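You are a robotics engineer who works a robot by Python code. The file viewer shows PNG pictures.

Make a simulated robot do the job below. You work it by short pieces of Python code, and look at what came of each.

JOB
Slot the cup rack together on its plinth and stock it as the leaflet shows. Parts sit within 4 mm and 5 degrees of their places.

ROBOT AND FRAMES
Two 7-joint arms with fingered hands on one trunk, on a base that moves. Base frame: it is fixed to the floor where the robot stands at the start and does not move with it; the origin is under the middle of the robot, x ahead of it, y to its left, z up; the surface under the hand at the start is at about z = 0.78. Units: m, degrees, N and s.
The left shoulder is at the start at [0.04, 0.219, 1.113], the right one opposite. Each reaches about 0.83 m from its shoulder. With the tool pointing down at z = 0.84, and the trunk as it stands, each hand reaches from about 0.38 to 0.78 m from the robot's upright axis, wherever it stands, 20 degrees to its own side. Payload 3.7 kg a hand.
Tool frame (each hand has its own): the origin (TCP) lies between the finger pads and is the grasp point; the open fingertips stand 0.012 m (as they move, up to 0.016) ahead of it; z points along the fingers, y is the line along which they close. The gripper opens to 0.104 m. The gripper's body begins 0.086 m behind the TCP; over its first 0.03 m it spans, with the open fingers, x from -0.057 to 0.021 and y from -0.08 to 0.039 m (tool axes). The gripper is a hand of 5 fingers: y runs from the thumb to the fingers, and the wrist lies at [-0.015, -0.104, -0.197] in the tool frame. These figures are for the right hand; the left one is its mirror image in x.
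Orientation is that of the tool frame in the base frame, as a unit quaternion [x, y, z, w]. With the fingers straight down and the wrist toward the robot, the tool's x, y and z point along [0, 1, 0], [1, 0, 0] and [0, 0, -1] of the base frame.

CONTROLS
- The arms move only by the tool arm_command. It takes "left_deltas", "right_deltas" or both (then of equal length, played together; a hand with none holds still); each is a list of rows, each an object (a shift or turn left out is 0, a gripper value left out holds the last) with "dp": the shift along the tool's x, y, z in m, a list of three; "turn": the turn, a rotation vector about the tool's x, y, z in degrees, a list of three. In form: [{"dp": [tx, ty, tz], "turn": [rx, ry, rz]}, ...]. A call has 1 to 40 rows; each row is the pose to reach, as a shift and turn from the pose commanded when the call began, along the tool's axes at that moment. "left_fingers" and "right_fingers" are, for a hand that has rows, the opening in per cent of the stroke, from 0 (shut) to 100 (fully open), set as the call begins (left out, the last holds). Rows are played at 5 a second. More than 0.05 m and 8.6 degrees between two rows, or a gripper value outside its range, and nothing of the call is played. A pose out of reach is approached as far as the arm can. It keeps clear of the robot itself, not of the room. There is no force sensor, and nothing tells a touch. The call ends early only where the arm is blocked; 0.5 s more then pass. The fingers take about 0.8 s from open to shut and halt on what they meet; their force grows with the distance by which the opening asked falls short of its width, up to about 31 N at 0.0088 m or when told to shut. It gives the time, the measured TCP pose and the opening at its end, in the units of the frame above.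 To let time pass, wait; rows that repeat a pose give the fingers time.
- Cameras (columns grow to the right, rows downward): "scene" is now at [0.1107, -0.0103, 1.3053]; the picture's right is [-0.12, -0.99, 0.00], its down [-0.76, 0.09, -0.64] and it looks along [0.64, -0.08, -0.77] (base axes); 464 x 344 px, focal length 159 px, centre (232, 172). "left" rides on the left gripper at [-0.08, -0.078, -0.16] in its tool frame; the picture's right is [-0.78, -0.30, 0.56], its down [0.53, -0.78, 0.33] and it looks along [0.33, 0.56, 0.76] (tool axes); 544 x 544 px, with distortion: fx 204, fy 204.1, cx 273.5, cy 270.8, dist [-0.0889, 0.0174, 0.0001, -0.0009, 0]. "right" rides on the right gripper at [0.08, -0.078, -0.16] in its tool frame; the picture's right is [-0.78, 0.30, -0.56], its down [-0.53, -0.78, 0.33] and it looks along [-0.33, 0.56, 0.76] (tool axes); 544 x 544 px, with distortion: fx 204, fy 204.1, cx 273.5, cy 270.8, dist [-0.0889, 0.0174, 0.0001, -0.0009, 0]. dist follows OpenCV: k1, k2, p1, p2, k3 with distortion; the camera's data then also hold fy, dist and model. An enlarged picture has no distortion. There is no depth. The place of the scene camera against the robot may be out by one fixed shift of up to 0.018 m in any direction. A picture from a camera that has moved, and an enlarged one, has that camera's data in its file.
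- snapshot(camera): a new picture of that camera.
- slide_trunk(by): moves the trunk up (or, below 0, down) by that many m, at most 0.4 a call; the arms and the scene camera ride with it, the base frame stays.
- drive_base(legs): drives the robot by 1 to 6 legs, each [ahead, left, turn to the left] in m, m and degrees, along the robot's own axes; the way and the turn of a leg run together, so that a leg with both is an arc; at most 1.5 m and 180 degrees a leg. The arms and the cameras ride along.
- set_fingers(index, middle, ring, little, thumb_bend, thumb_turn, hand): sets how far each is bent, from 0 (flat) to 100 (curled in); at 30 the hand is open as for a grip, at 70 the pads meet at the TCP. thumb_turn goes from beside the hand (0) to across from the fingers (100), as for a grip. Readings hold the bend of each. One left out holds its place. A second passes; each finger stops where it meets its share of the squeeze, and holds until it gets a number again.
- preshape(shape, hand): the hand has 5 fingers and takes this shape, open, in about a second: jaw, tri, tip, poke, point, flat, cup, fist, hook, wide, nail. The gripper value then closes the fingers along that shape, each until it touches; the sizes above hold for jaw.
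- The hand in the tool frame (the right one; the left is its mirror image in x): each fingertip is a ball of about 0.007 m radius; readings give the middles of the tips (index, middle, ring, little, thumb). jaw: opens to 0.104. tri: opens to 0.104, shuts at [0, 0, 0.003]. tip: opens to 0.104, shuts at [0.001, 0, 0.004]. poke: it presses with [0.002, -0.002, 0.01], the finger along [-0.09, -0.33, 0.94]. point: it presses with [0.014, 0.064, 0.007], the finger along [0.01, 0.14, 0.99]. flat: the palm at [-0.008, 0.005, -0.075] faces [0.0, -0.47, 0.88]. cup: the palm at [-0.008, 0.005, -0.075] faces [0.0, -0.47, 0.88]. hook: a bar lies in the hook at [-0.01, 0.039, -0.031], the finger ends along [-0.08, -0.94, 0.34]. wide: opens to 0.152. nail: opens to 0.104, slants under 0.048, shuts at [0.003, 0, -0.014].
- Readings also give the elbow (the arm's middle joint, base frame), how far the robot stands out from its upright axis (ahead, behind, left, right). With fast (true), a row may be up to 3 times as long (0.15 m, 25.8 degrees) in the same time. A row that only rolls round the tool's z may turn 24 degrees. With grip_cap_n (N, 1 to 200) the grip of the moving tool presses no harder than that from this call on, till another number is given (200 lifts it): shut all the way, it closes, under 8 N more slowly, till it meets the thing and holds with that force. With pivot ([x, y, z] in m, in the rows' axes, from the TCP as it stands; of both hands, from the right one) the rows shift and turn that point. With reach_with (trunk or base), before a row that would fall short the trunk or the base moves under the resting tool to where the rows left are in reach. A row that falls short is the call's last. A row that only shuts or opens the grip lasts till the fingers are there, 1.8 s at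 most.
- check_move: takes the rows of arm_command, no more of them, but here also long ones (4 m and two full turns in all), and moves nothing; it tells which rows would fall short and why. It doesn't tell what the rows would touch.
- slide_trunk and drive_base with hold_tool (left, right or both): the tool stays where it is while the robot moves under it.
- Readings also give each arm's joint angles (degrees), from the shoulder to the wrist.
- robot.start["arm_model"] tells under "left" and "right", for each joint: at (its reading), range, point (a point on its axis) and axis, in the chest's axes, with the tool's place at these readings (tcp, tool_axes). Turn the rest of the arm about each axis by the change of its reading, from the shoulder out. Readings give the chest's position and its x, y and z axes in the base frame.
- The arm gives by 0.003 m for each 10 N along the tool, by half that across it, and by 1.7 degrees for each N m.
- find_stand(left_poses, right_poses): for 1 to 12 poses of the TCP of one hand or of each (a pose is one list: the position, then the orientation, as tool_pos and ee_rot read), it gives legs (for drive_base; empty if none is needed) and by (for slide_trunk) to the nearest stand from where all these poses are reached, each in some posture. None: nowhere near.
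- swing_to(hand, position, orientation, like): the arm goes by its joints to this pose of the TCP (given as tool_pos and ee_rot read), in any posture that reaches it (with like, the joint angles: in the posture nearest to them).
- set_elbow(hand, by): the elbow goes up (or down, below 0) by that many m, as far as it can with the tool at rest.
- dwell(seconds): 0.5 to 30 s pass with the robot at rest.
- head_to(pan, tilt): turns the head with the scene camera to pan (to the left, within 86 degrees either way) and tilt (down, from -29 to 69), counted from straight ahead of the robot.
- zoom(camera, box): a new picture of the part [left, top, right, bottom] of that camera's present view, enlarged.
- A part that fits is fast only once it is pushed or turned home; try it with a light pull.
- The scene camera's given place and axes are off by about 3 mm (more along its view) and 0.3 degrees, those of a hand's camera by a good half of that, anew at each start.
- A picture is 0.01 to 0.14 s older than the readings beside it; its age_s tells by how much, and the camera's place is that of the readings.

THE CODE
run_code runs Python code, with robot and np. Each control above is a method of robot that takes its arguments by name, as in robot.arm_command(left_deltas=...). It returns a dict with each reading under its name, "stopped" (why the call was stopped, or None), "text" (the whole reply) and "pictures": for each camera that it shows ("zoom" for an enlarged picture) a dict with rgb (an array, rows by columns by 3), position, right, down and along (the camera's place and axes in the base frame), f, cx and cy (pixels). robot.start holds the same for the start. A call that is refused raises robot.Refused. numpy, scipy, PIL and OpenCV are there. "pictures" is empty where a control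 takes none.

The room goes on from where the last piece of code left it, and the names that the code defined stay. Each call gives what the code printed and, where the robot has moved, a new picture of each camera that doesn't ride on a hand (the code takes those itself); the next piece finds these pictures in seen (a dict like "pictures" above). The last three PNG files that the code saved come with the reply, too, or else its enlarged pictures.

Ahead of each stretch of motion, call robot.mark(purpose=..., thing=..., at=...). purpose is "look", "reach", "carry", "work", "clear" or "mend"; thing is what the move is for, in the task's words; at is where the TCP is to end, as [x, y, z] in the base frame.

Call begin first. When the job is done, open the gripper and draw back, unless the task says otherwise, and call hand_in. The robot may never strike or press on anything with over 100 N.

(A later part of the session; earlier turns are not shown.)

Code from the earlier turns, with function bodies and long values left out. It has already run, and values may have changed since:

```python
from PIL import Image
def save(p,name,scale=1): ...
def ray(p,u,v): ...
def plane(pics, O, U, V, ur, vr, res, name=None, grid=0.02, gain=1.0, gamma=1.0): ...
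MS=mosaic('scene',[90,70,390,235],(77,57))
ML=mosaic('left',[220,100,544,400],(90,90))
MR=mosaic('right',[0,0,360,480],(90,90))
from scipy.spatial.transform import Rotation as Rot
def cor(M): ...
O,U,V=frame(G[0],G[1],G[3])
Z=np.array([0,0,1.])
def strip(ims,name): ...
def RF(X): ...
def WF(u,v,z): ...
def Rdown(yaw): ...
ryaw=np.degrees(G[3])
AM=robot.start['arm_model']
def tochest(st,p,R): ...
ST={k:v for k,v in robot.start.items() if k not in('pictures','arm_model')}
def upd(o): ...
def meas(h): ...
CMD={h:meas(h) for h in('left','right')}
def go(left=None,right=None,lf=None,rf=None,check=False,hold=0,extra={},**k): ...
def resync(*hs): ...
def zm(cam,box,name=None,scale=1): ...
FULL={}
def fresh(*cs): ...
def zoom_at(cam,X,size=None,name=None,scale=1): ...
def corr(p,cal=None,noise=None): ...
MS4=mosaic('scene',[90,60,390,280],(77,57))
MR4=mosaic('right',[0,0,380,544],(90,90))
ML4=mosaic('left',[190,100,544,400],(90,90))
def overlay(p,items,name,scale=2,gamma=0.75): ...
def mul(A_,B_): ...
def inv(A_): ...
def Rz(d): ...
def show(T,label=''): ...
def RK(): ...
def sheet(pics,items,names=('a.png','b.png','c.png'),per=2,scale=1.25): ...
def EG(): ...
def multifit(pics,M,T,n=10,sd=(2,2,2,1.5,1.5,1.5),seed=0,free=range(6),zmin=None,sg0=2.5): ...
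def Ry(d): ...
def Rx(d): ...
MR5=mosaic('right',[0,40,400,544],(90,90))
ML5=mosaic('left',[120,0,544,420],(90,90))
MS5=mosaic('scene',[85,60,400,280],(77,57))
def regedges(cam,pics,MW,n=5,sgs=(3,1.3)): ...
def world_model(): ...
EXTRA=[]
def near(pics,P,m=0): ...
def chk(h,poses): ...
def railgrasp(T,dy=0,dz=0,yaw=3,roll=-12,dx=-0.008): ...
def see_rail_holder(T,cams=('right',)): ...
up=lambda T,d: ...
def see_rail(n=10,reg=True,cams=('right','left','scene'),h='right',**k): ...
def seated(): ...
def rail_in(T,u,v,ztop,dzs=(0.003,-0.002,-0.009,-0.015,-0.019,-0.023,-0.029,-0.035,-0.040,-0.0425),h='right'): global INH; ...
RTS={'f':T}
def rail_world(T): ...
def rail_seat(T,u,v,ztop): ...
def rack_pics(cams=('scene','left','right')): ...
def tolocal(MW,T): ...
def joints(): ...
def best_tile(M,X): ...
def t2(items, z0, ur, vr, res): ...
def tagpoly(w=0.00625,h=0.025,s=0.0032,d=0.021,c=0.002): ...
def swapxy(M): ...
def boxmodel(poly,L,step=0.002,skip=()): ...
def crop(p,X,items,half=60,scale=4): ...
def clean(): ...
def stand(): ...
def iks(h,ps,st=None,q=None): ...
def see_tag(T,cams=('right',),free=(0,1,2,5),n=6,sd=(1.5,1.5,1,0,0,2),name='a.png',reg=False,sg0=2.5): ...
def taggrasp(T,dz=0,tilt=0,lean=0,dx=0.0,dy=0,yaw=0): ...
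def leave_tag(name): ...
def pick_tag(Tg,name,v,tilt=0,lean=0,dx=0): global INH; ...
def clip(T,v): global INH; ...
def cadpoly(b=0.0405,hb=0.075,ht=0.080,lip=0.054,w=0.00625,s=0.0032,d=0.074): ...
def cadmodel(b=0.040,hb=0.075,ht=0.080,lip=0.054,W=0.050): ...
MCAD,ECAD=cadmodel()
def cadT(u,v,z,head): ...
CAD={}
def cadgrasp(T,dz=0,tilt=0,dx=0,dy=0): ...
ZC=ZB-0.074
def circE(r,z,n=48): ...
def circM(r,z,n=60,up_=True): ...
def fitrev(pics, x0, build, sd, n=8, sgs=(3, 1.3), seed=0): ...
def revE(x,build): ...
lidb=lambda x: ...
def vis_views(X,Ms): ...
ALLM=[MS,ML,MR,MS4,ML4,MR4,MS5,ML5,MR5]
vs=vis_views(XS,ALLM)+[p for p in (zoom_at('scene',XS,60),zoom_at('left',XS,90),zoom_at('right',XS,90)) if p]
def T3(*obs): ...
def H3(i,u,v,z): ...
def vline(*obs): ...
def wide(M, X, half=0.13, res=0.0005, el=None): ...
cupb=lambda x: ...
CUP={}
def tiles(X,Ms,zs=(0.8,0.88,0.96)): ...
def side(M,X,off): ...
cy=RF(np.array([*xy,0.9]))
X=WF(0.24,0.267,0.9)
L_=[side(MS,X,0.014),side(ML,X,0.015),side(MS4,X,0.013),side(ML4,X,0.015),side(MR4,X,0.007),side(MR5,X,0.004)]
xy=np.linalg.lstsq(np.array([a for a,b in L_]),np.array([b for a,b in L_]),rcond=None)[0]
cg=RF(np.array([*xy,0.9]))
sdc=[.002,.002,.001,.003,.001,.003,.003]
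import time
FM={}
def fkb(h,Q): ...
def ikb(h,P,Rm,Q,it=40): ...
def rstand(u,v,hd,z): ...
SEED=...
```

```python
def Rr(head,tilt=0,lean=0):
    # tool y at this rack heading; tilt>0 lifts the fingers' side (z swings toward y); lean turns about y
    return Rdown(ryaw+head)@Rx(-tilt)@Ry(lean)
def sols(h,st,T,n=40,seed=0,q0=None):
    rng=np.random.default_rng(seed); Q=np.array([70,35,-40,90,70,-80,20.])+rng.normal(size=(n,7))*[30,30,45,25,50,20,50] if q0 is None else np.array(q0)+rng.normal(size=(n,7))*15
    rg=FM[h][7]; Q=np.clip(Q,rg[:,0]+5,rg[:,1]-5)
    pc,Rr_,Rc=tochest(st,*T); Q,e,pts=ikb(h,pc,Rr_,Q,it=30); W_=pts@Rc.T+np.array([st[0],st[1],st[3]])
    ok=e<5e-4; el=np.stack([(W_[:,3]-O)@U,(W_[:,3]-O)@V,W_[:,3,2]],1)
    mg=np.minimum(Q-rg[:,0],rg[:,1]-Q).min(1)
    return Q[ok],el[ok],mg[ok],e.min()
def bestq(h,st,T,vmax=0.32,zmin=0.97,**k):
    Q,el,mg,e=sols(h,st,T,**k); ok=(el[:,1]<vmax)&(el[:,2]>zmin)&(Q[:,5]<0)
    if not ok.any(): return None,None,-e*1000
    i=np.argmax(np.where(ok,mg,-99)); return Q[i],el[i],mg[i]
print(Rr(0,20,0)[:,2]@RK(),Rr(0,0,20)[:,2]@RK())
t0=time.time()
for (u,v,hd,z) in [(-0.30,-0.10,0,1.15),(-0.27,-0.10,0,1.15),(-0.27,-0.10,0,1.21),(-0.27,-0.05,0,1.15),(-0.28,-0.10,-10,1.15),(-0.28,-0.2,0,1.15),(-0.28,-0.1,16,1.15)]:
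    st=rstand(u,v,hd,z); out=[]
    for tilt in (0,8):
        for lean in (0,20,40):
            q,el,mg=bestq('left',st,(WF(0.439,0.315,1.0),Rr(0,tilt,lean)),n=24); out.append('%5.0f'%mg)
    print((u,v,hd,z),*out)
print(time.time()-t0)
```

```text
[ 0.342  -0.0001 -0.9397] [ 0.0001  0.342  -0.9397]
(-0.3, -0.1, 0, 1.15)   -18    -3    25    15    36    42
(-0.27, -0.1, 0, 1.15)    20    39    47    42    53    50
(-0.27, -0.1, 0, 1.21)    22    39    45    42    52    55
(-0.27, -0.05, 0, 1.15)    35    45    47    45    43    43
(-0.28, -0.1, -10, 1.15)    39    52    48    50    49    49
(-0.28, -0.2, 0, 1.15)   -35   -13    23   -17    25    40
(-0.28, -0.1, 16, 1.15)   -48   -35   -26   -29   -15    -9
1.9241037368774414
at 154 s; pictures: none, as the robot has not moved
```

```python
def margins(st,verbose=False):
    out={}
    def m(h,T,**k): return bestq(h,st,T,n=20,**k)[2]
    out['bp']=m('left',cadgrasp(CAD['blue'],dz=0.003)); out['bs']=m('left',cadgrasp(cadT(0.047,0.15,ZC,-90),dz=0.003))
    out['op']=m('right',cadgrasp(CAD['orange'],dz=0.003)); out['os']=m('right',cadgrasp(cadT(0.047,-0.15,ZC,90),dz=0.003))
    for ln in (15,35):
        out['sp%d'%ln]=m('left',(WF(0.439,0.315,1.0),Rr(0,6,ln))); out['ss%d'%ln]=m('left',(WF(0.095,0,1.035),Rr(0,6,ln)))
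    for ln in (20,):
        out['gp']=m('left',(WF(0.241,0.251,0.96),Rr(-45,0,ln))); out['gs']=m('left',(WF(0.047,-0.1,0.987),Rr(-90,0,ln)))
        out['rp']=m('left',(WF(0.121,0.248,0.933),Rr(-45,0,ln))); out['rs']=m('left',(WF(0.047,0.1,0.96),Rr(-90,0,ln)))
        out['yp']=m('right',(WF(0.178,-0.551,0.95),Rr(45,0,-ln))); out['ys']=m('right',(WF(0.047,0,0.977),Rr(90,0,-ln)))
    return out
print(Rr(-90,0,20)[:,2]@RK(),Rr(90,0,-20)[:,2]@RK())
t0=time.time(); first=True
for s_ in [(-0.37,-0.13,-12,1.18),(-0.35,-0.13,-10,1.2),(-0.35,-0.17,-15,1.2),(-0.40,-0.17,0,1.18),(-0.40,-0.23,0,1.18),(-0.36,-0.17,0,1.2),(-0.29,-0.14,0,1.18),(-0.31,-0.15,-8,1.18),(-0.383,-0.228,16.9,1.11)]:
    o=margins(rstand(*s_))
    if first: print(' '*28,*['%5s'%k for k in o]); first=False
    print('%-28s'%str(s_),*['%5.0f'%v for v in o.values()])
print(time.time()-t0)
```

```text
[ 0.342  -0.0001 -0.9397] [ 0.342  -0.0001 -0.9397]
                                bp    bs    op    os  sp15  ss15  sp35  ss35    gp    gs    rp    rs    yp    ys
(-0.37, -0.13, -12, 1.18)       -0    10    15    45   -20    12    -8    11    39    13    30    -0    66    22
(-0.35, -0.13, -10, 1.2)        -0    12    12    45    -9     9    16    13    41    11    28    -0    61    24
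(-0.35, -0.17, -15, 1.2)        12    22    15    37   -10    -4    23     8    55     5    32    17    61    12
(-0.4, -0.17, 0, 1.18)          -0    25    11    49   -86    25   -75    20    58    28    47    34    58    28
(-0.4, -0.23, 0, 1.18)          31    35    12    43  -105    23   -91    21    45    28    59    43    52    17
(-0.36, -0.17, 0, 1.2)          18    13     6    40   -55    16   -43    17    66    19    40    28    49    28
(-0.29, -0.14, 0, 1.18)          3     6   -40    22    26     5    39    13    36     6    -0    -0    37    27
(-0.31, -0.15, -8, 1.18)         4     8   -10    34    30    -4    42     9    37     3    24    10    46    23
(-0.383, -0.228, 16.9, 1.11)    34    25   -51    33  -142    37  -128    30    -4    41    61    44    35    38
3.991786479949951
at 154 s; pictures: none, as the robot has not moved
```

```python
first=True
for s_ in [(-0.40,-0.23,0,1.11),(-0.42,-0.23,0,1.11),(-0.44,-0.23,0,1.11),(-0.42,-0.23,0,1.18),(-0.42,-0.21,0,1.18),(-0.40,-0.23,0,1.21),(-0.42,-0.23,5,1.18)]:
    o=margins(rstand(*s_))
    if first: print(' '*28,*['%5s'%k for k in o]); first=False
    print('%-28s'%str(s_),*['%5.0f'%v for v in o.values()])
st=rstand(-0.42,-0.23,0,1.18)
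for h,T in (('right',cadgrasp(CAD['orange'],dz=0.003)),('right',up(cadgrasp(CAD['orange'],dz=0.003),0.12)),('left',cadgrasp(CAD['blue'],dz=0.003)),('left',up(cadgrasp(CAD['blue'],dz=0.003),0.12)),('left',cadgrasp(cadT(0.047,0.15,ZC,-90)))):
    Q,el,mg,e=sols(h,st,T,n=40); i=np.argsort(Q[:,1]); i=i[np.linspace(0,len(i)-1,5).astype(int)]
    print(h); [print('  ',np.round(Q[j]),np.round(el[j],2),round(mg[j])) for j in i]
```

```text
bp    bs    op    os  sp15  ss15  sp35  ss35    gp    gs    rp    rs    yp    ys
(-0.4, -0.23, 0, 1.11)          26    29     6    43  -105    26   -89    23    44    29    58    43    52    16
(-0.42, -0.23, 0, 1.11)         30    29    10    42  -121    31  -106    25    33    34    62    45    57    16
(-0.44, -0.23, 0, 1.11)         33    28    14    40  -136    35  -123    27     8    39    61    45    60    15
(-0.42, -0.23, 0, 1.18)         34    32    15    41  -121    28  -108    23    33    32    64    47    57    16
(-0.42, -0.21, 0, 1.18)         31    35    15    45  -114    28  -102    22    40    32    61    44    59    20
(-0.4, -0.23, 0, 1.21)          34    36    15    43  -106    23   -93    21    43    28    61    43    53    17
(-0.42, -0.23, 5, 1.18)         37    31    12    49  -135    32  -123    26    16    37    66    50    52    22
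right
   [  2. -18.   1. 129.  -1. -97. -30.] [-0.35 -0.35  0.88] 5
   [ 16.  32. -33. 129.  25. -85.  25.] [-0.29 -0.61  0.92] 15
   [ 26.  42. -47. 129.  28. -79.  37.] [-0.26 -0.65  0.97] 15
   [ 49.  51. -74. 129.  31. -69.  55.] [-0.22 -0.68  1.04] 15
   [ 64.  52. -91. 129.  31. -64.  64.] [-0.19 -0.69  1.09] 15
right
   [  31.   23.  -24.  135.   34. -111.   24.] [-0.21 -0.56  0.94] 4
   [  40.   36.  -36.  135.   43. -101.   38.] [-0.2  -0.63  0.99] 9
   [ 125.   43. -134.  135.   54.  -47.   83.] [-0.18 -0.66  1.31] 9
   [ 70.  52. -70. 135.  53. -80.  56.] [-0.18 -0.69  1.11] 9
   [-62. 132.  55. 135.  55. -53.  77.] [-0.18 -0.67  1.28] 4
left
   [ 38.  -8.  65. 110. -37. -78.  -7.] [-0.18 -0.04  0.94] 15
   [ -3.  34.  25. 110.   4. -97.  52.] [-0.38  0.18  0.92] 18
   [ 68.  91. -94. 110.  41. -72. 107.] [-0.37  0.31  1.17] 34
   [ 38.  91. -65. 110.  42. -72. 108.] [-0.37  0.31  1.18] 34
   [-29. 103.  -8. 110.  46. -62. 118.] [-0.33  0.3   1.23] 34
left
   [  45.    3.   52.  116.  -43. -100.   -9.] [-0.15  0.02  0.97] 15
   [  -8.   66.   24.  116.   35. -106.   73.] [-0.38  0.28  1.06] 9
   [ 90.  96. -93. 116.  52. -88.  92.] [-0.4   0.31  1.18] 27
   [ 64.  97. -69. 116.  54. -86.  94.] [-0.4   0.31  1.2 ] 28
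   [  3. 114. -24. 116.  63. -66. 106.] [-0.37  0.28  1.3 ] 28
left
   [  44.   46.  -12.   67.   83. -111.  -85.] [-0.21  0.21  1.04] 4
   [  46.   50.  -19.   67.   89. -107.  -84.] [-0.22  0.23  1.05] 8
   [  51.   56.  -34.   67.   99. -100.  -85.] [-0.23  0.24  1.08] 15
   [ 69.  63. -68.  67. 117. -88. -89.] [-0.23  0.26  1.13] 27
   [ 80.  64. -87.  67. 126. -83. -92.] [-0.23  0.27  1.16] 32
at 154 s; pictures: none, as the robot has not moved
```

```python
def legs_to(u,v,hd):
    x,y,h0=ST['robot x, y, heading']; p=WF(u,v,0); d=Rz(-h0)@(p-np.array([x,y,0])); dh=ryaw+hd-h0
    # a leg with a turn is an arc: undo its bending
    a=np.radians(dh); k=1 if abs(a)<1e-6 else (a/2)/np.sin(a/2); d=Rz(-dh/2)@d*k
    return [float(d[0]),float(d[1]),float(dh)]
def before(T,u,v,hd):
    # where a pose must be now, to be at T after the base has gone to this stand
    x,y,h0=ST['robot x, y, heading']; B0=(np.array([x,y,0]),Rz(h0)); B1=(WF(u,v,0),Rz(ryaw+hd)); return mul(B0,mul(inv(B1),T))
S1=(-0.42,-0.23,0)
GO=cadgrasp(CAD['orange'],dz=0.003)
robot.mark(purpose='reach',thing='orange caddy (stirrers)',at=GO[0].tolist())
upd(robot.slide_trunk(by=0.07)); resync('left','right')
Tp=before((GO[0]+Z*0.125+U*0.015,GO[1]),*S1); print(RF(Tp[0]),legs_to(*S1),RF(CMD['right'][0]),ST['chest position'])
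mid=(WF(-0.03,-0.05,1.0),Rr(112))
go(right=[mid,Tp],check=True,v=0.045,wmax=7.5,blend=0.05)
```

```text
[ 0.0476 -0.2254  0.975 ] [-0.04080074382693016, 0.0033168603800456118, -16.93062596731192] [-0.0942  0.1028  0.9659] [0.1262, -0.0313, 1.1798]
21 rows; every row is in reach
right fingertips at the last pose, as now bent (base frame): [[0.548, -0.14, 0.969], [0.554, -0.155, 0.969], [0.536, -0.182, 1.029], [0.539, -0.193, 1.035], [0.512, -0.166, 0.97]]
at 155 s; pictures: scene
```

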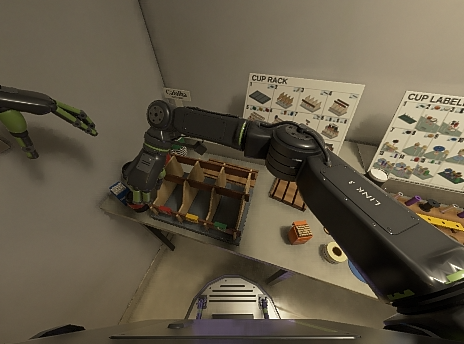

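```python
go(right=[mid,Tp],rf=62,v=0.045,wmax=7.5,blend=0.05)
o=upd(robot.drive_base(legs=[legs_to(*S1)])); print(o['stopped'],ST['robot x, y, heading']); resync('left','right')
for h in CMD: print(h,RF(CMD[h][0]),np.round(RF(ST[h+'_elbow']),2),np.round(ST[h+'_joint angles']))
print(RF(np.array([*ST['robot x, y, heading'][:2],0])))
fresh('scene','left','right'); save(FULL['scene'],'s.png',2.5); save(FULL['left'],'l.png',1.5); save(FULL['right'],'r.png',1.5)
```

```text
t 160.1 stopped None
  right rack [ 0.0472 -0.2261  0.9732] meas-cmd mm [-0.5 -0.6 -1.8] deg [ 0.25 -0.03  0.05] w 0.0637 elbow [-0.01 -0.59  1.24] q [ 107.   52. -112.  133.   57.  -59.   70.]
None [0.0866, -0.0248, -17.2]
left [-0.0027  0.1613  1.1193] [-0.32  0.3   1.17] [ 66.  82. -36. 100. 108. -86. -24.]
right [-0.011  -0.3557  0.9717] [-0.18 -0.69  1.24] [ 107.   52. -112.  133.   57.  -59.   70.]
[-0.4165 -0.2294  0.    ]
at 162 s; pictures: scene, s.png, l.png, r.png
```

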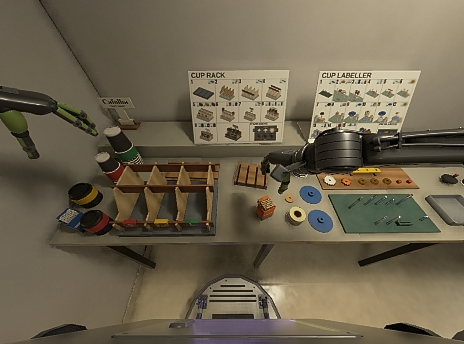

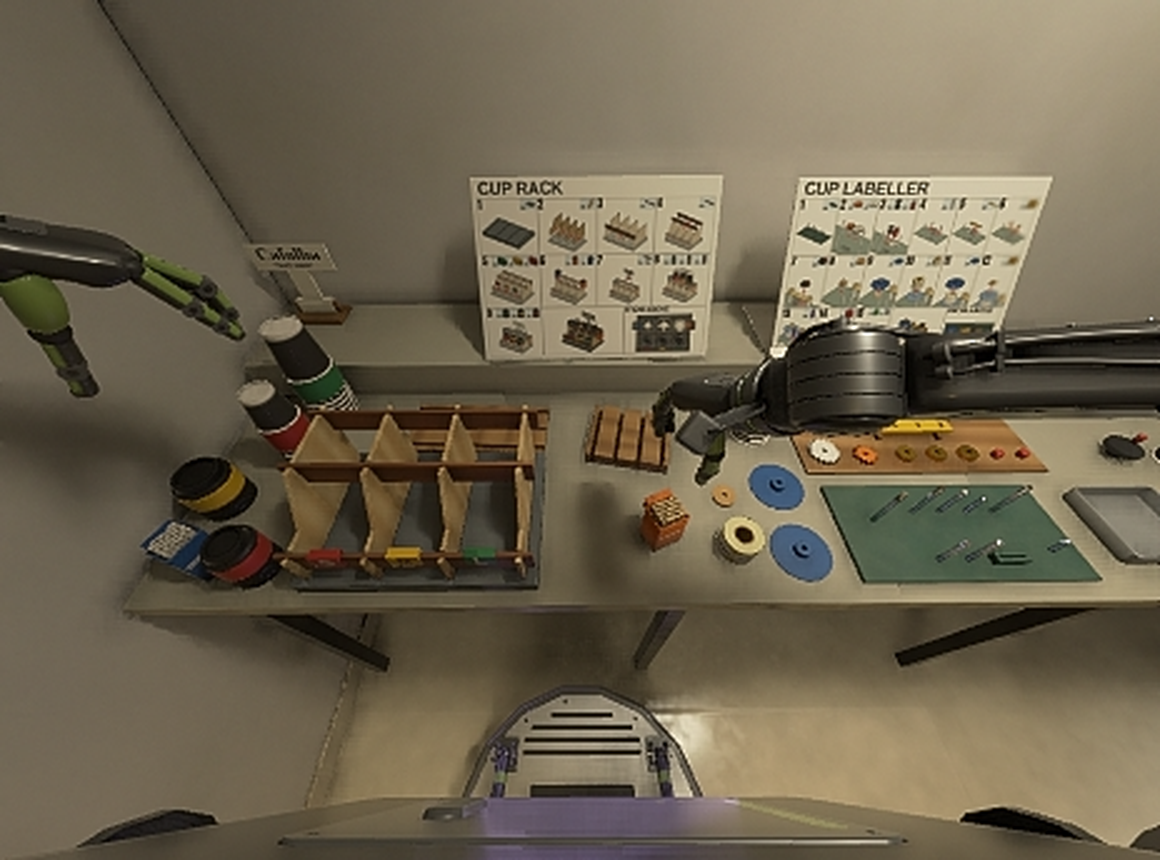

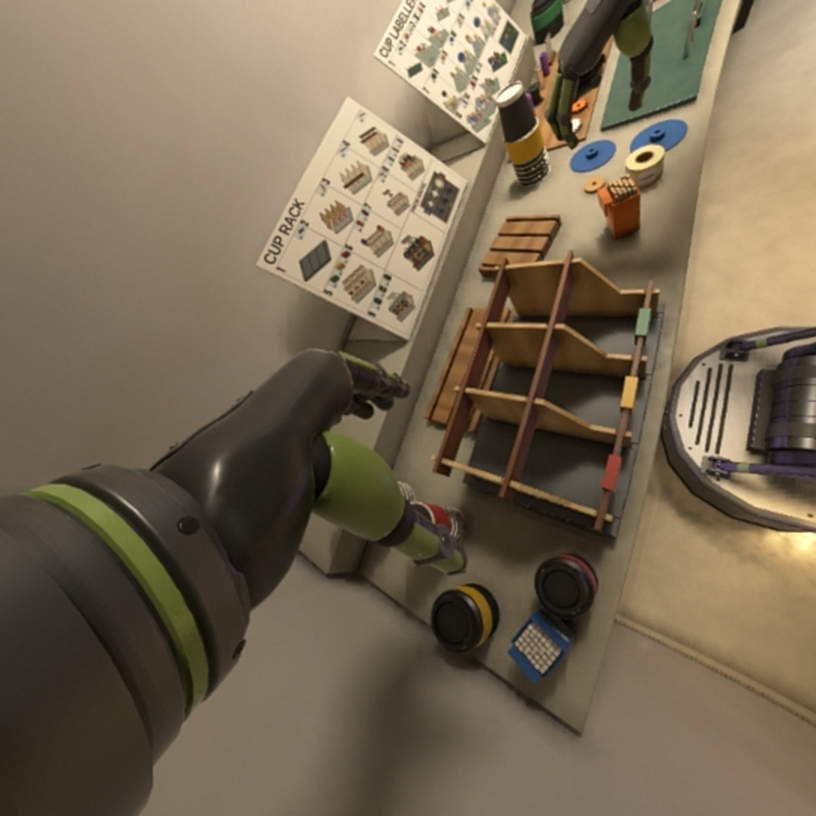

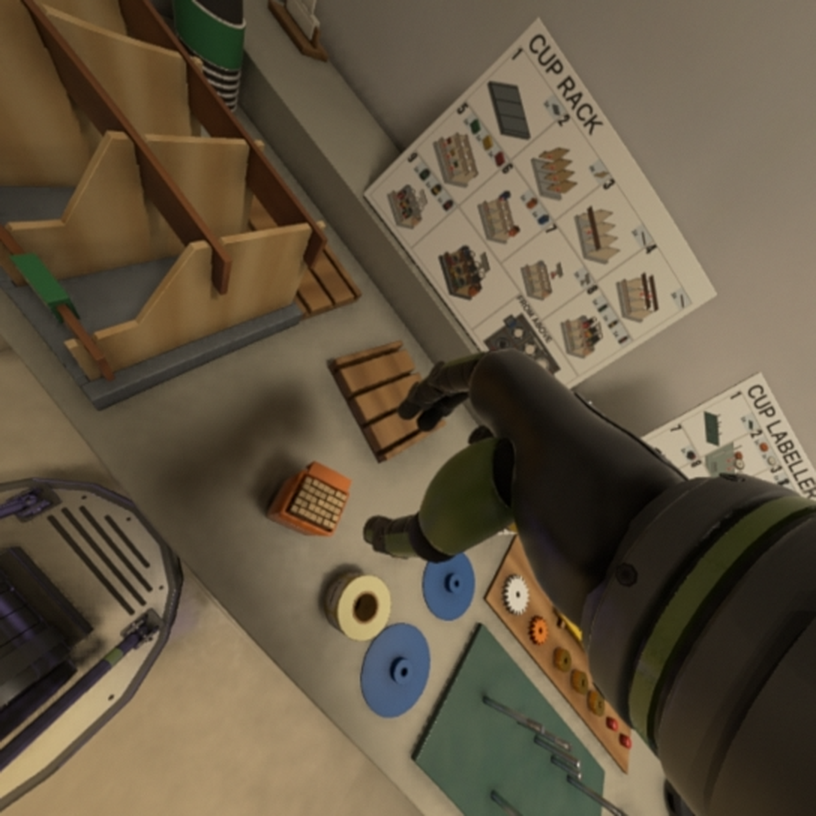

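```python
a=zm('scene',[192,100,250,143]); b=zm('scene',[232,100,290,143])
strip([overlay(a,[],None,1.8),overlay(b,[],None,1.8)],'a.png')
c=zm('right',[250,115,340,205]); d=zm('right',[315,160,405,250])
strip([overlay(c,[],None,1.5).rotate(50,Image.BICUBIC),overlay(d,[],None,1.5).rotate(50,Image.BICUBIC)],'b.png')
print(len(EXTRA),RTS.keys())
PP=rack_pics()
for cam in PP: regedges(cam,PP[cam],world_model(),n=5)
```

```text
3 dict_keys(['f', 'm', 'b'])
scene registered [-0.3  0.7  1.   0.5  0.8 -0.1] score 0.44
left registered [-2.2 -1.2  0.5  0.1 -0.9  0.4] score 0.43
right registered [-1.7 -1.   1.3  1.4 -0.5 -0.1] score 0.31
at 162 s; pictures: a.png, b.png
```

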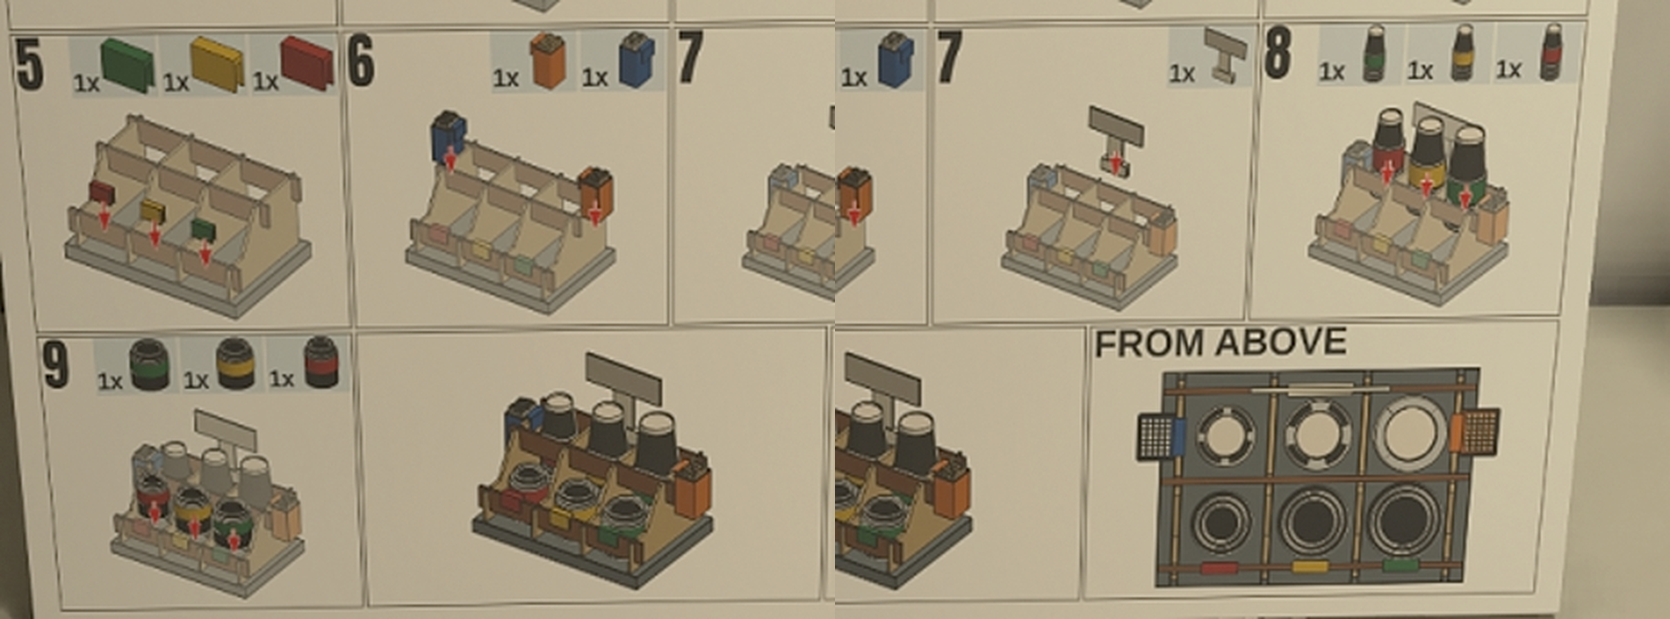

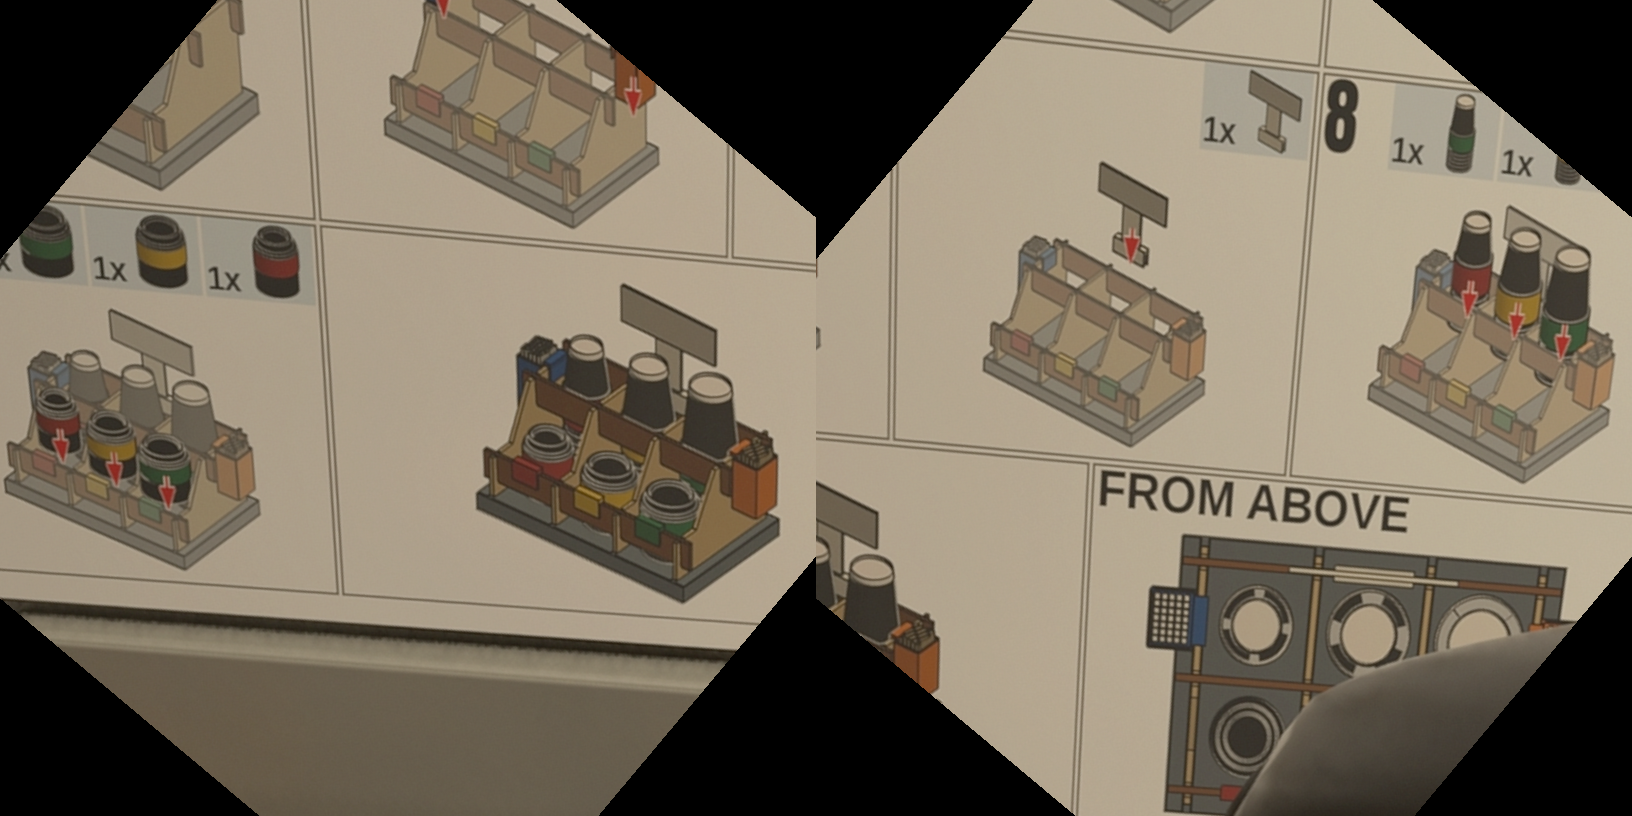

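```python
def views_of(X,cams=('scene','left','right'),sz=None):
    return [p for p in (zoom_at(c,X,(sz or {}).get(c,50 if c=='scene' else 90)) for c in cams) if p]
vo=views_of(CAD['orange'][0]+Z*0.045); vb=views_of(CAD['blue'][0]+Z*0.045,('scene','left'))
To,_=multifit(vo,MCAD,CAD['orange'],n=5,sd=(1.5,1.5,0,0,0,2),free=(0,1,5)); show(CAD['orange']); show(To)
Tb,_=multifit(vb,MCAD,CAD['blue'],n=5,sd=(1.5,1.5,0,0,0,2),free=(0,1,5)); show(CAD['blue']); show(Tb)
sheet(vo,[(ECAD,To,(0,255,255,150))],names=('a.png',),per=3,scale=1); sheet(vb,[(ECAD,Tb,(255,255,0,150))],names=('b.png',),per=3,scale=1.2)
PG=zm('left',[330,0,420,90]); save(PG,'c.png',1.5)
print(np.round(ECAD.reshape(-1,3).min(0),4),np.round(ECAD.reshape(-1,3).max(0),4)); print(np.unique(np.round(ECAD.reshape(-1,3)[:,1:],4),axis=0))
```

```text
scores [0.353 0.353 0.353 0.353 0.353]
 rack pos mm [  -9.1 -345.1  780. ] yaw,pitch,roll [-66.35   0.     0.  ]
 rack pos mm [  -8.9 -345.1  780. ] yaw,pitch,roll [-65.5   0.    0. ]
scores [0.379 0.379 0.379 0.379 0.379]
 rack pos mm [-60.5 340.1 780. ] yaw,pitch,roll [-18.83   0.     0.  ]
 rack pos mm [-61.2 341.5 780. ] yaw,pitch,roll [-18.98   0.     0.  ]
[-0.025  -0.0432  0.    ] [0.025  0.0062 0.08  ]
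[[-0.0432  0.    ]
 [-0.0432  0.075 ]
 [-0.0062  0.075 ]
 [-0.0062  0.08  ]
 [-0.0032  0.    ]
 [-0.0032  0.075 ]
 [ 0.0032  0.054 ]
 [ 0.0032  0.074 ]
 [ 0.0062  0.054 ]
 [ 0.0062  0.08  ]]
at 162 s; pictures: a.png, b.png, c.png
```

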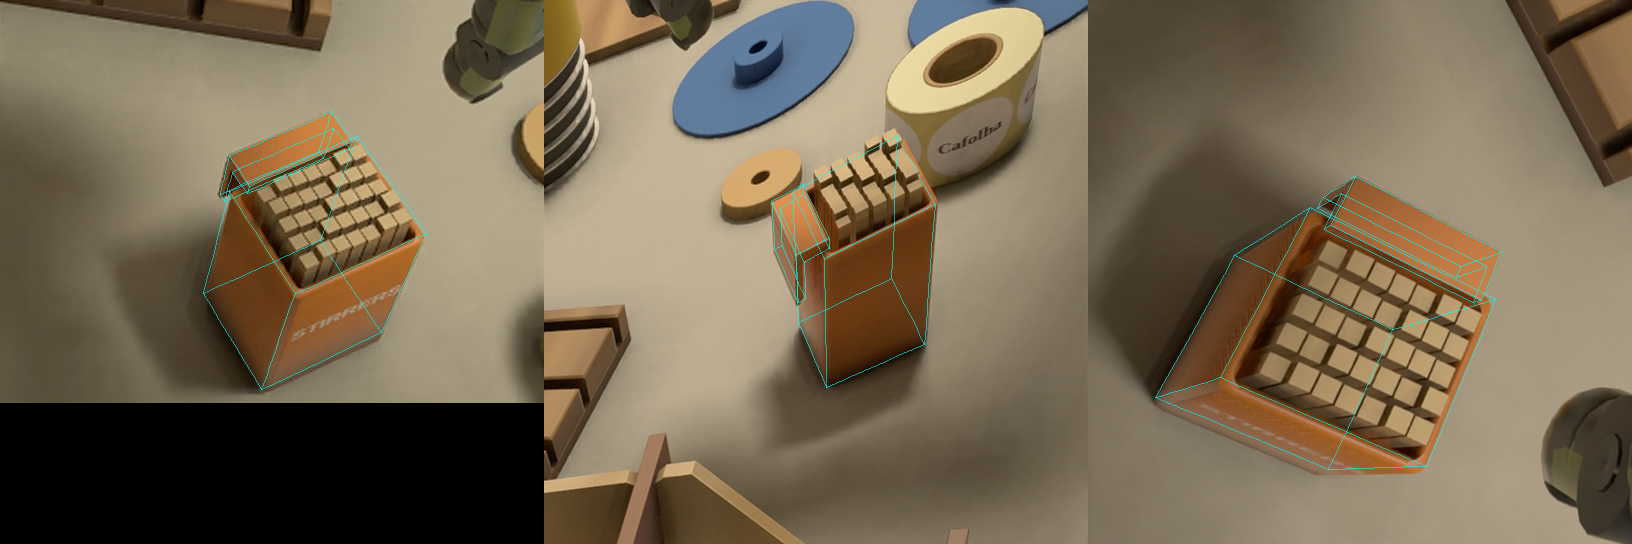

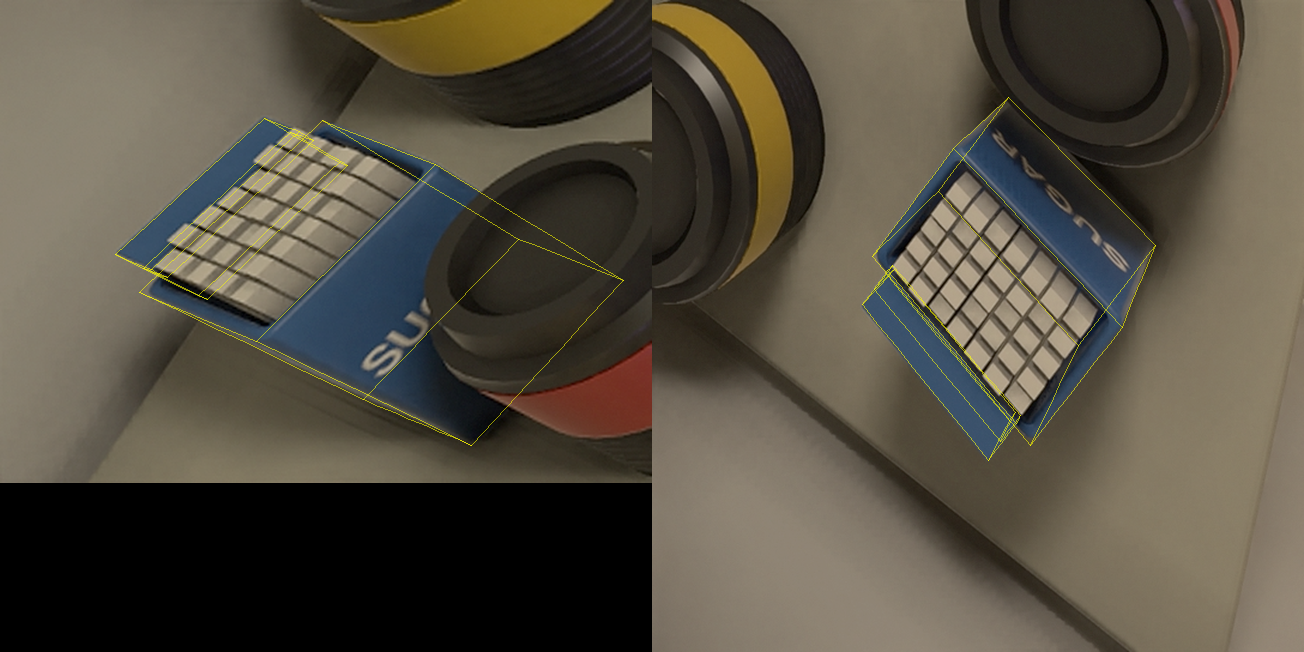

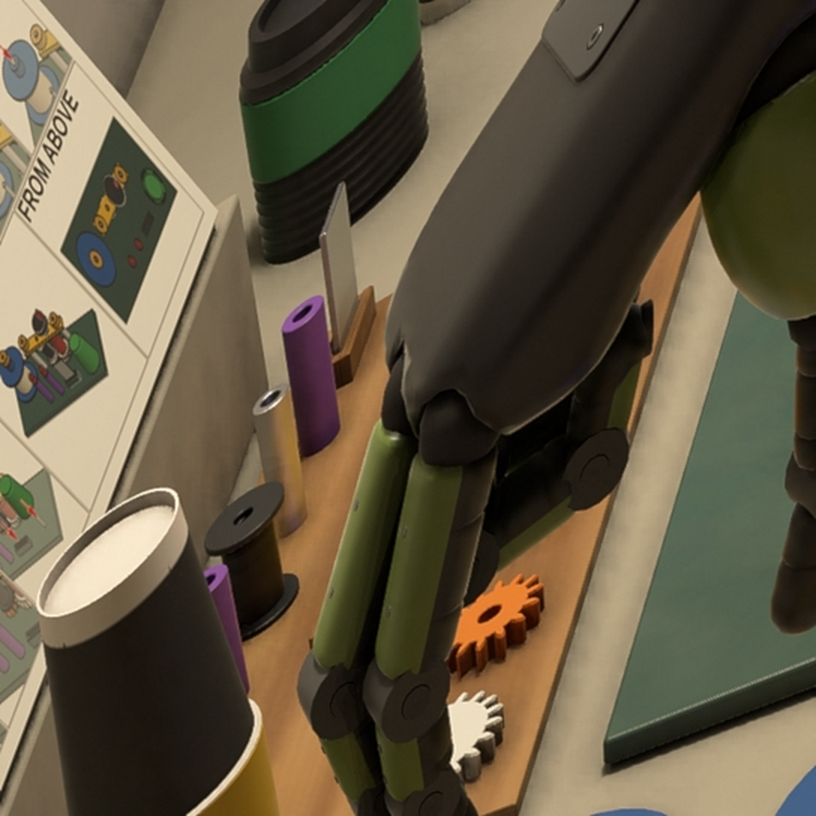

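```python
CAD['orange']=To; CAD['blue']=(0.5*(Tb[0]+CAD['blue'][0]),Tb[1])
GO=cadgrasp(CAD['orange'],dz=0.003); GB=cadgrasp(CAD['blue'],dz=0.004,dx=-0.001,dy=0.0015)
LW=[(WF(-0.045,0.27,0.985),Rr(35)),up(GB,0.05),up(GB,0.028)]; RW=[up(GO,0.07),up(GO,0.028)]
o=go(left=LW,right=RW,check=True,v=0.04,wmax=7.5,blend=0.03)
if 'every row is in reach' in o['text']:
    robot.mark(purpose='reach',thing='blue caddy (sugar) and orange caddy (stirrers)',at=GB[0].tolist())
    upd(robot.preshape(shape='tri',hand='left'))
    go(left=LW,right=RW,lf=57,v=0.04,wmax=7.5,blend=0.03)
    fresh('scene','left','right')
    pl=zoom_at('left',CAD['blue'][0]+Z*0.06,130); pr=zoom_at('right',CAD['orange'][0]+Z*0.06,130); ps=zoom_at('scene',CAD['blue'][0]+Z*0.08,60)
    Tb,_=multifit([pl],MCAD,CAD['blue'],n=4,sd=(1.5,1.5,0,0,0,2),free=(0,1,5)); show(Tb)
    To,_=multifit([pr],MCAD,CAD['orange'],n=4,sd=(1.5,1.5,0,0,0,2),free=(0,1,5)); show(To)
    sheet([pl,pr,ps],[(ECAD,To,(0,255,255,150)),(ECAD,Tb,(255,255,0,150))],names=('a.png',),per=3,scale=1.05)
    print(ST['left_fingertips'],ST['right_fingertips'])
```

```text
18 rows; every row is in reach
left fingertips at the last pose, as now bent (base frame): [[0.618, 0.45, 0.877], [0.605, 0.461, 0.876], [0.592, 0.472, 0.88], [0.578, 0.478, 0.899], [0.545, 0.359, 0.878]]
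right fingertips at the last pose, as now bent (base frame): [[0.462, -0.242, 0.875], [0.464, -0.258, 0.875], [0.42, -0.281, 0.935], [0.421, -0.292, 0.941], [0.384, -0.261, 0.876]]
t 166.5 stopped None
  left rack [-0.0674  0.3259  0.879 ] meas-cmd mm [-0.   0.8  0. ] deg [-0.11  0.04  0.04] w 0.0586 elbow [-0.38  0.3   1.2 ] q [ 41.  96. -64. 113.  45. -72. 106.]
  right rack [-0.0282 -0.3521  0.8799] meas-cmd mm [-2.5  0.7  1.9] deg [0.16 0.01 0.18] w 0.0637 elbow [-0.16 -0.68  1.18] q [  92.   50. -116.  132.   35.  -57.   77.]
scores [0.251 0.251 0.251 0.251]
 rack pos mm [-60.1 338.2 780. ] yaw,pitch,roll [-21.61   0.     0.  ]
scores [0.309 0.309 0.309 0.309]
 rack pos mm [  -6.2 -343.4  780. ] yaw,pitch,roll [-65.32   0.     0.  ]
[[-0.009, 0.0363, 0.0042], [0.0093, 0.0366, 0.0042], [0.0253, -0.0074, -0.055], [0.0376, -0.0082, -0.0605], [-0.0001, -0.0376, 0.0033]] [[0.0081, 0.0393, 0.0033], [-0.0078, 0.0393, 0.0037], [-0.0262, -0.0065, -0.056], [-0.0358, -0.0085, -0.063], [0.0001, -0.0399, 0.0024]]
at 166 s; pictures: scene, a.png
```

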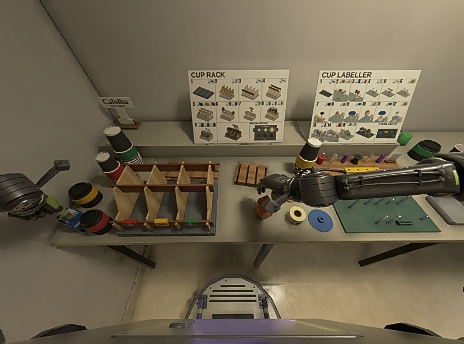

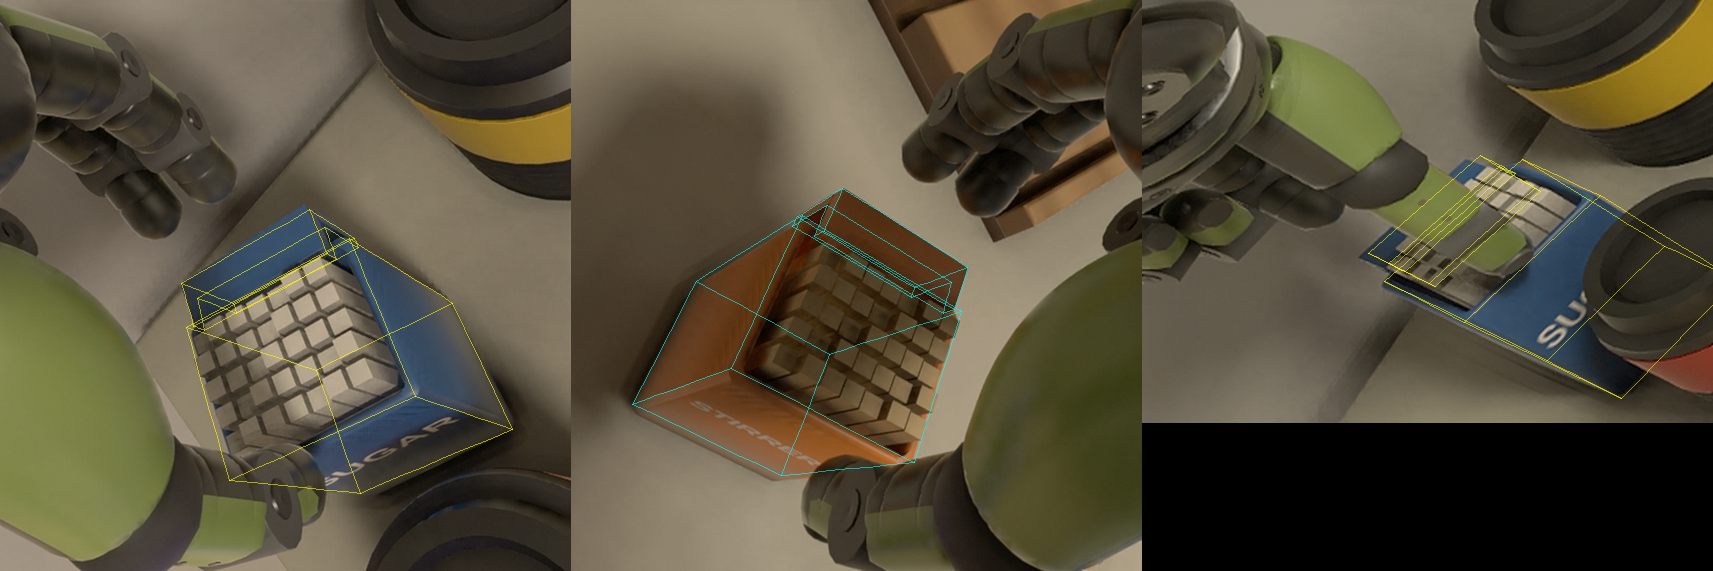

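```python
Tb,_=multifit([pl],MCAD,CAD['blue'],n=6,sd=(1.5,1.5,1.5,0,0,2),free=(0,1,2,5)); show(Tb)
To,_=multifit([pr],MCAD,CAD['orange'],n=6,sd=(1.5,1.5,1.5,0,0,2),free=(0,1,2,5)); show(To)
def relerr(h,T,Gr):
    D=mul(inv(meas(h)),Gr); print(h,'goal in tool frame mm',np.round(D[0]*1000,1),'deg',np.round(Rot.from_matrix(D[1]).as_rotvec(degrees=True),1)); return D
Dl=relerr('left',Tb,cadgrasp(Tb,dz=0.004,dx=-0.001,dy=0.0015)); Dr=relerr('right',To,cadgrasp(To,dz=0.003))
def tipsE(h):
    E=[]
    for t in ST[h+'_fingertips']:
        t=np.array(t)
        for ax in range(3):
            c=circE(0.007,0,16); c=np.roll(c,ax,axis=2); E.append(c+t)
    return (np.concatenate(E),meas(h),(255,0,0,120))
sheet([pl,pr],[(ECAD,To,(0,255,255,150)),(ECAD,Tb,(255,255,0,150)),tipsE('left'),tipsE('right')],names=('a.png',),per=3,scale=1.5)
```

```text
scores [0.269 0.252 0.252 0.251 0.226 0.182]
 rack pos mm [-60.6 337.8 779.1] yaw,pitch,roll [-19.41   0.     0.  ]
scores [0.31  0.309 0.309 0.292 0.286 0.246]
 rack pos mm [  -6.  -343.5  779.5] yaw,pitch,roll [-65.36   0.     0.  ]
left goal in tool frame mm [-1.4 -3.5 28.9] deg [-0.1  0.   0.5]
right goal in tool frame mm [-1.6  5.3 30.4] deg [ 0.  -0.2  0. ]
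at 166 s; pictures: a.png
```

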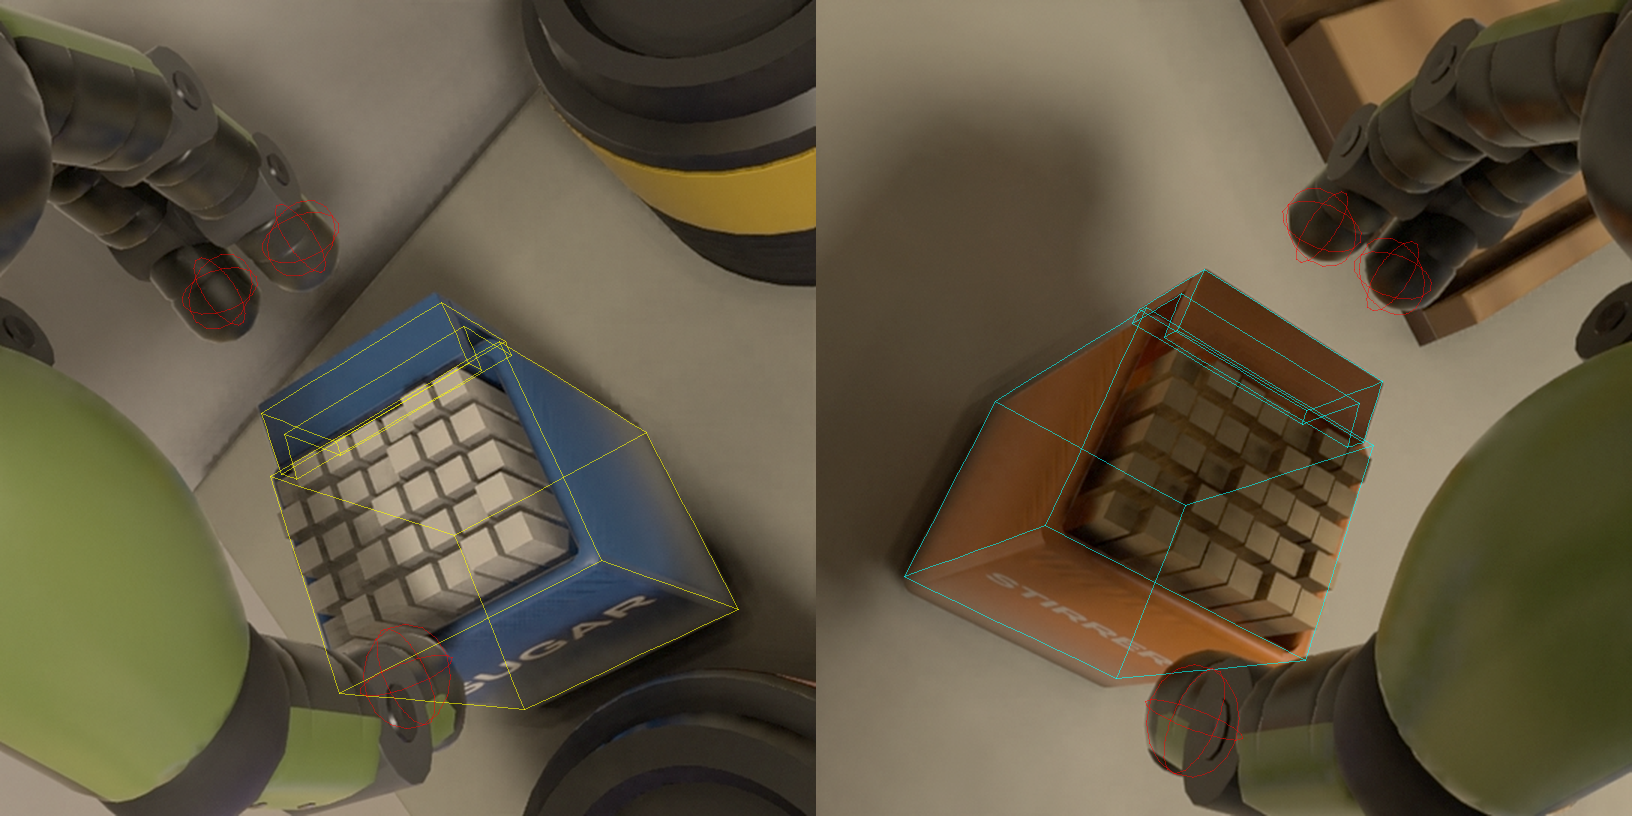

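```python
for h in('left','right'):
    p,R=meas(h); print(h,np.round(R.T@(FULL[h]['position']-p),4))
def shifted(h,d): p,R=CMD[h]; return (p+R@np.array(d)*0.001,R)
L1=shifted('left',[-0.7,-1.7,10]); L2=shifted('left',[-0.7,-1.7,28]); R1=shifted('right',[-1,3,10]); R2=shifted('right',[-1,3,28.5])
go(left=[L1,L2],right=[R1,R2],v=0.012,blend=0.005)
o=go(left=[L2],right=[R2],lf=36,rf=36,n=1,hold=1)
fresh('scene','left','right')
pl=zoom_at('left',CAD['blue'][0]+Z*0.055,140); pr=zoom_at('right',CAD['orange'][0]+Z*0.055,140)
Tb,_=multifit([pl],MCAD,CAD['blue'],n=6,sd=(1.5,1.5,1.5,1,1,2)); show(Tb)
To,_=multifit([pr],MCAD,CAD['orange'],n=6,sd=(1.5,1.5,1.5,1,1,2)); show(To)
sheet([pl,pr],[(ECAD,To,(0,255,255,150)),(ECAD,Tb,(255,255,0,150)),tipsE('left'),tipsE('right')],names=('a.png',),per=3,scale=1.5)
print(ST['left_fingertips'],ST['right_fingertips'])
```

```text
left [-0.0795 -0.0782 -0.1595]
right [ 0.0793 -0.0742 -0.1609]
t 167.7 stopped None
  left rack [-0.0694  0.3254  0.8517] meas-cmd mm [-2.2  2.2  0.7] deg [-0.14 -0.07 -0.1 ] w 0.0586 elbow [-0.37  0.3   1.18] q [ 38.  93. -66. 112.  42. -70. 109.]
  right rack [-0.0236 -0.3513  0.8515] meas-cmd mm [-1.1  1.1  2. ] deg [ 0.1  -0.24  0.02] w 0.0637 elbow [-0.16 -0.68  1.17] q [  88.   48. -118.  129.   30.  -55.   80.]
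t 169.2 stopped None
  left rack [-0.0696  0.3252  0.8518] meas-cmd mm [-2.4  2.   0.8] deg [-0.14 -0.07 -0.1 ] w 0.0413 elbow [-0.37  0.3   1.18] q [ 38.  93. -66. 112.  42. -70. 109.]
  right rack [-0.0237 -0.3517  0.8516] meas-cmd mm [-1.2  0.8  2.1] deg [ 0.1  -0.24  0.02] w 0.0405 elbow [-0.16 -0.68  1.16] q [  88.   48. -118.  129.   30.  -55.   80.]
scores [0.3   0.299 0.231 0.217 0.15  0.146]
 rack pos mm [-62.2 336.4 779.1] yaw,pitch,roll [-19.52  -1.14  -1.94]
scores [0.295 0.286 0.286 0.277 0.277 0.157]
 rack pos mm [  -9.1 -343.8  782.9] yaw,pitch,roll [-66.4   -0.59  -1.33]
[[-0.0086, 0.0309, 0.0041], [0.0095, 0.03, 0.0037], [0.0247, -0.0072, -0.0621], [0.0374, -0.0066, -0.068], [-0.0006, -0.0305, 0.0027]] [[0.0091, 0.0311, 0.0037], [-0.0082, 0.0308, 0.0037], [-0.0235, -0.0056, -0.0643], [-0.0356, -0.0066, -0.069], [-0.0001, -0.0299, 0.0023]]
at 169 s; pictures: scene, a.png
```

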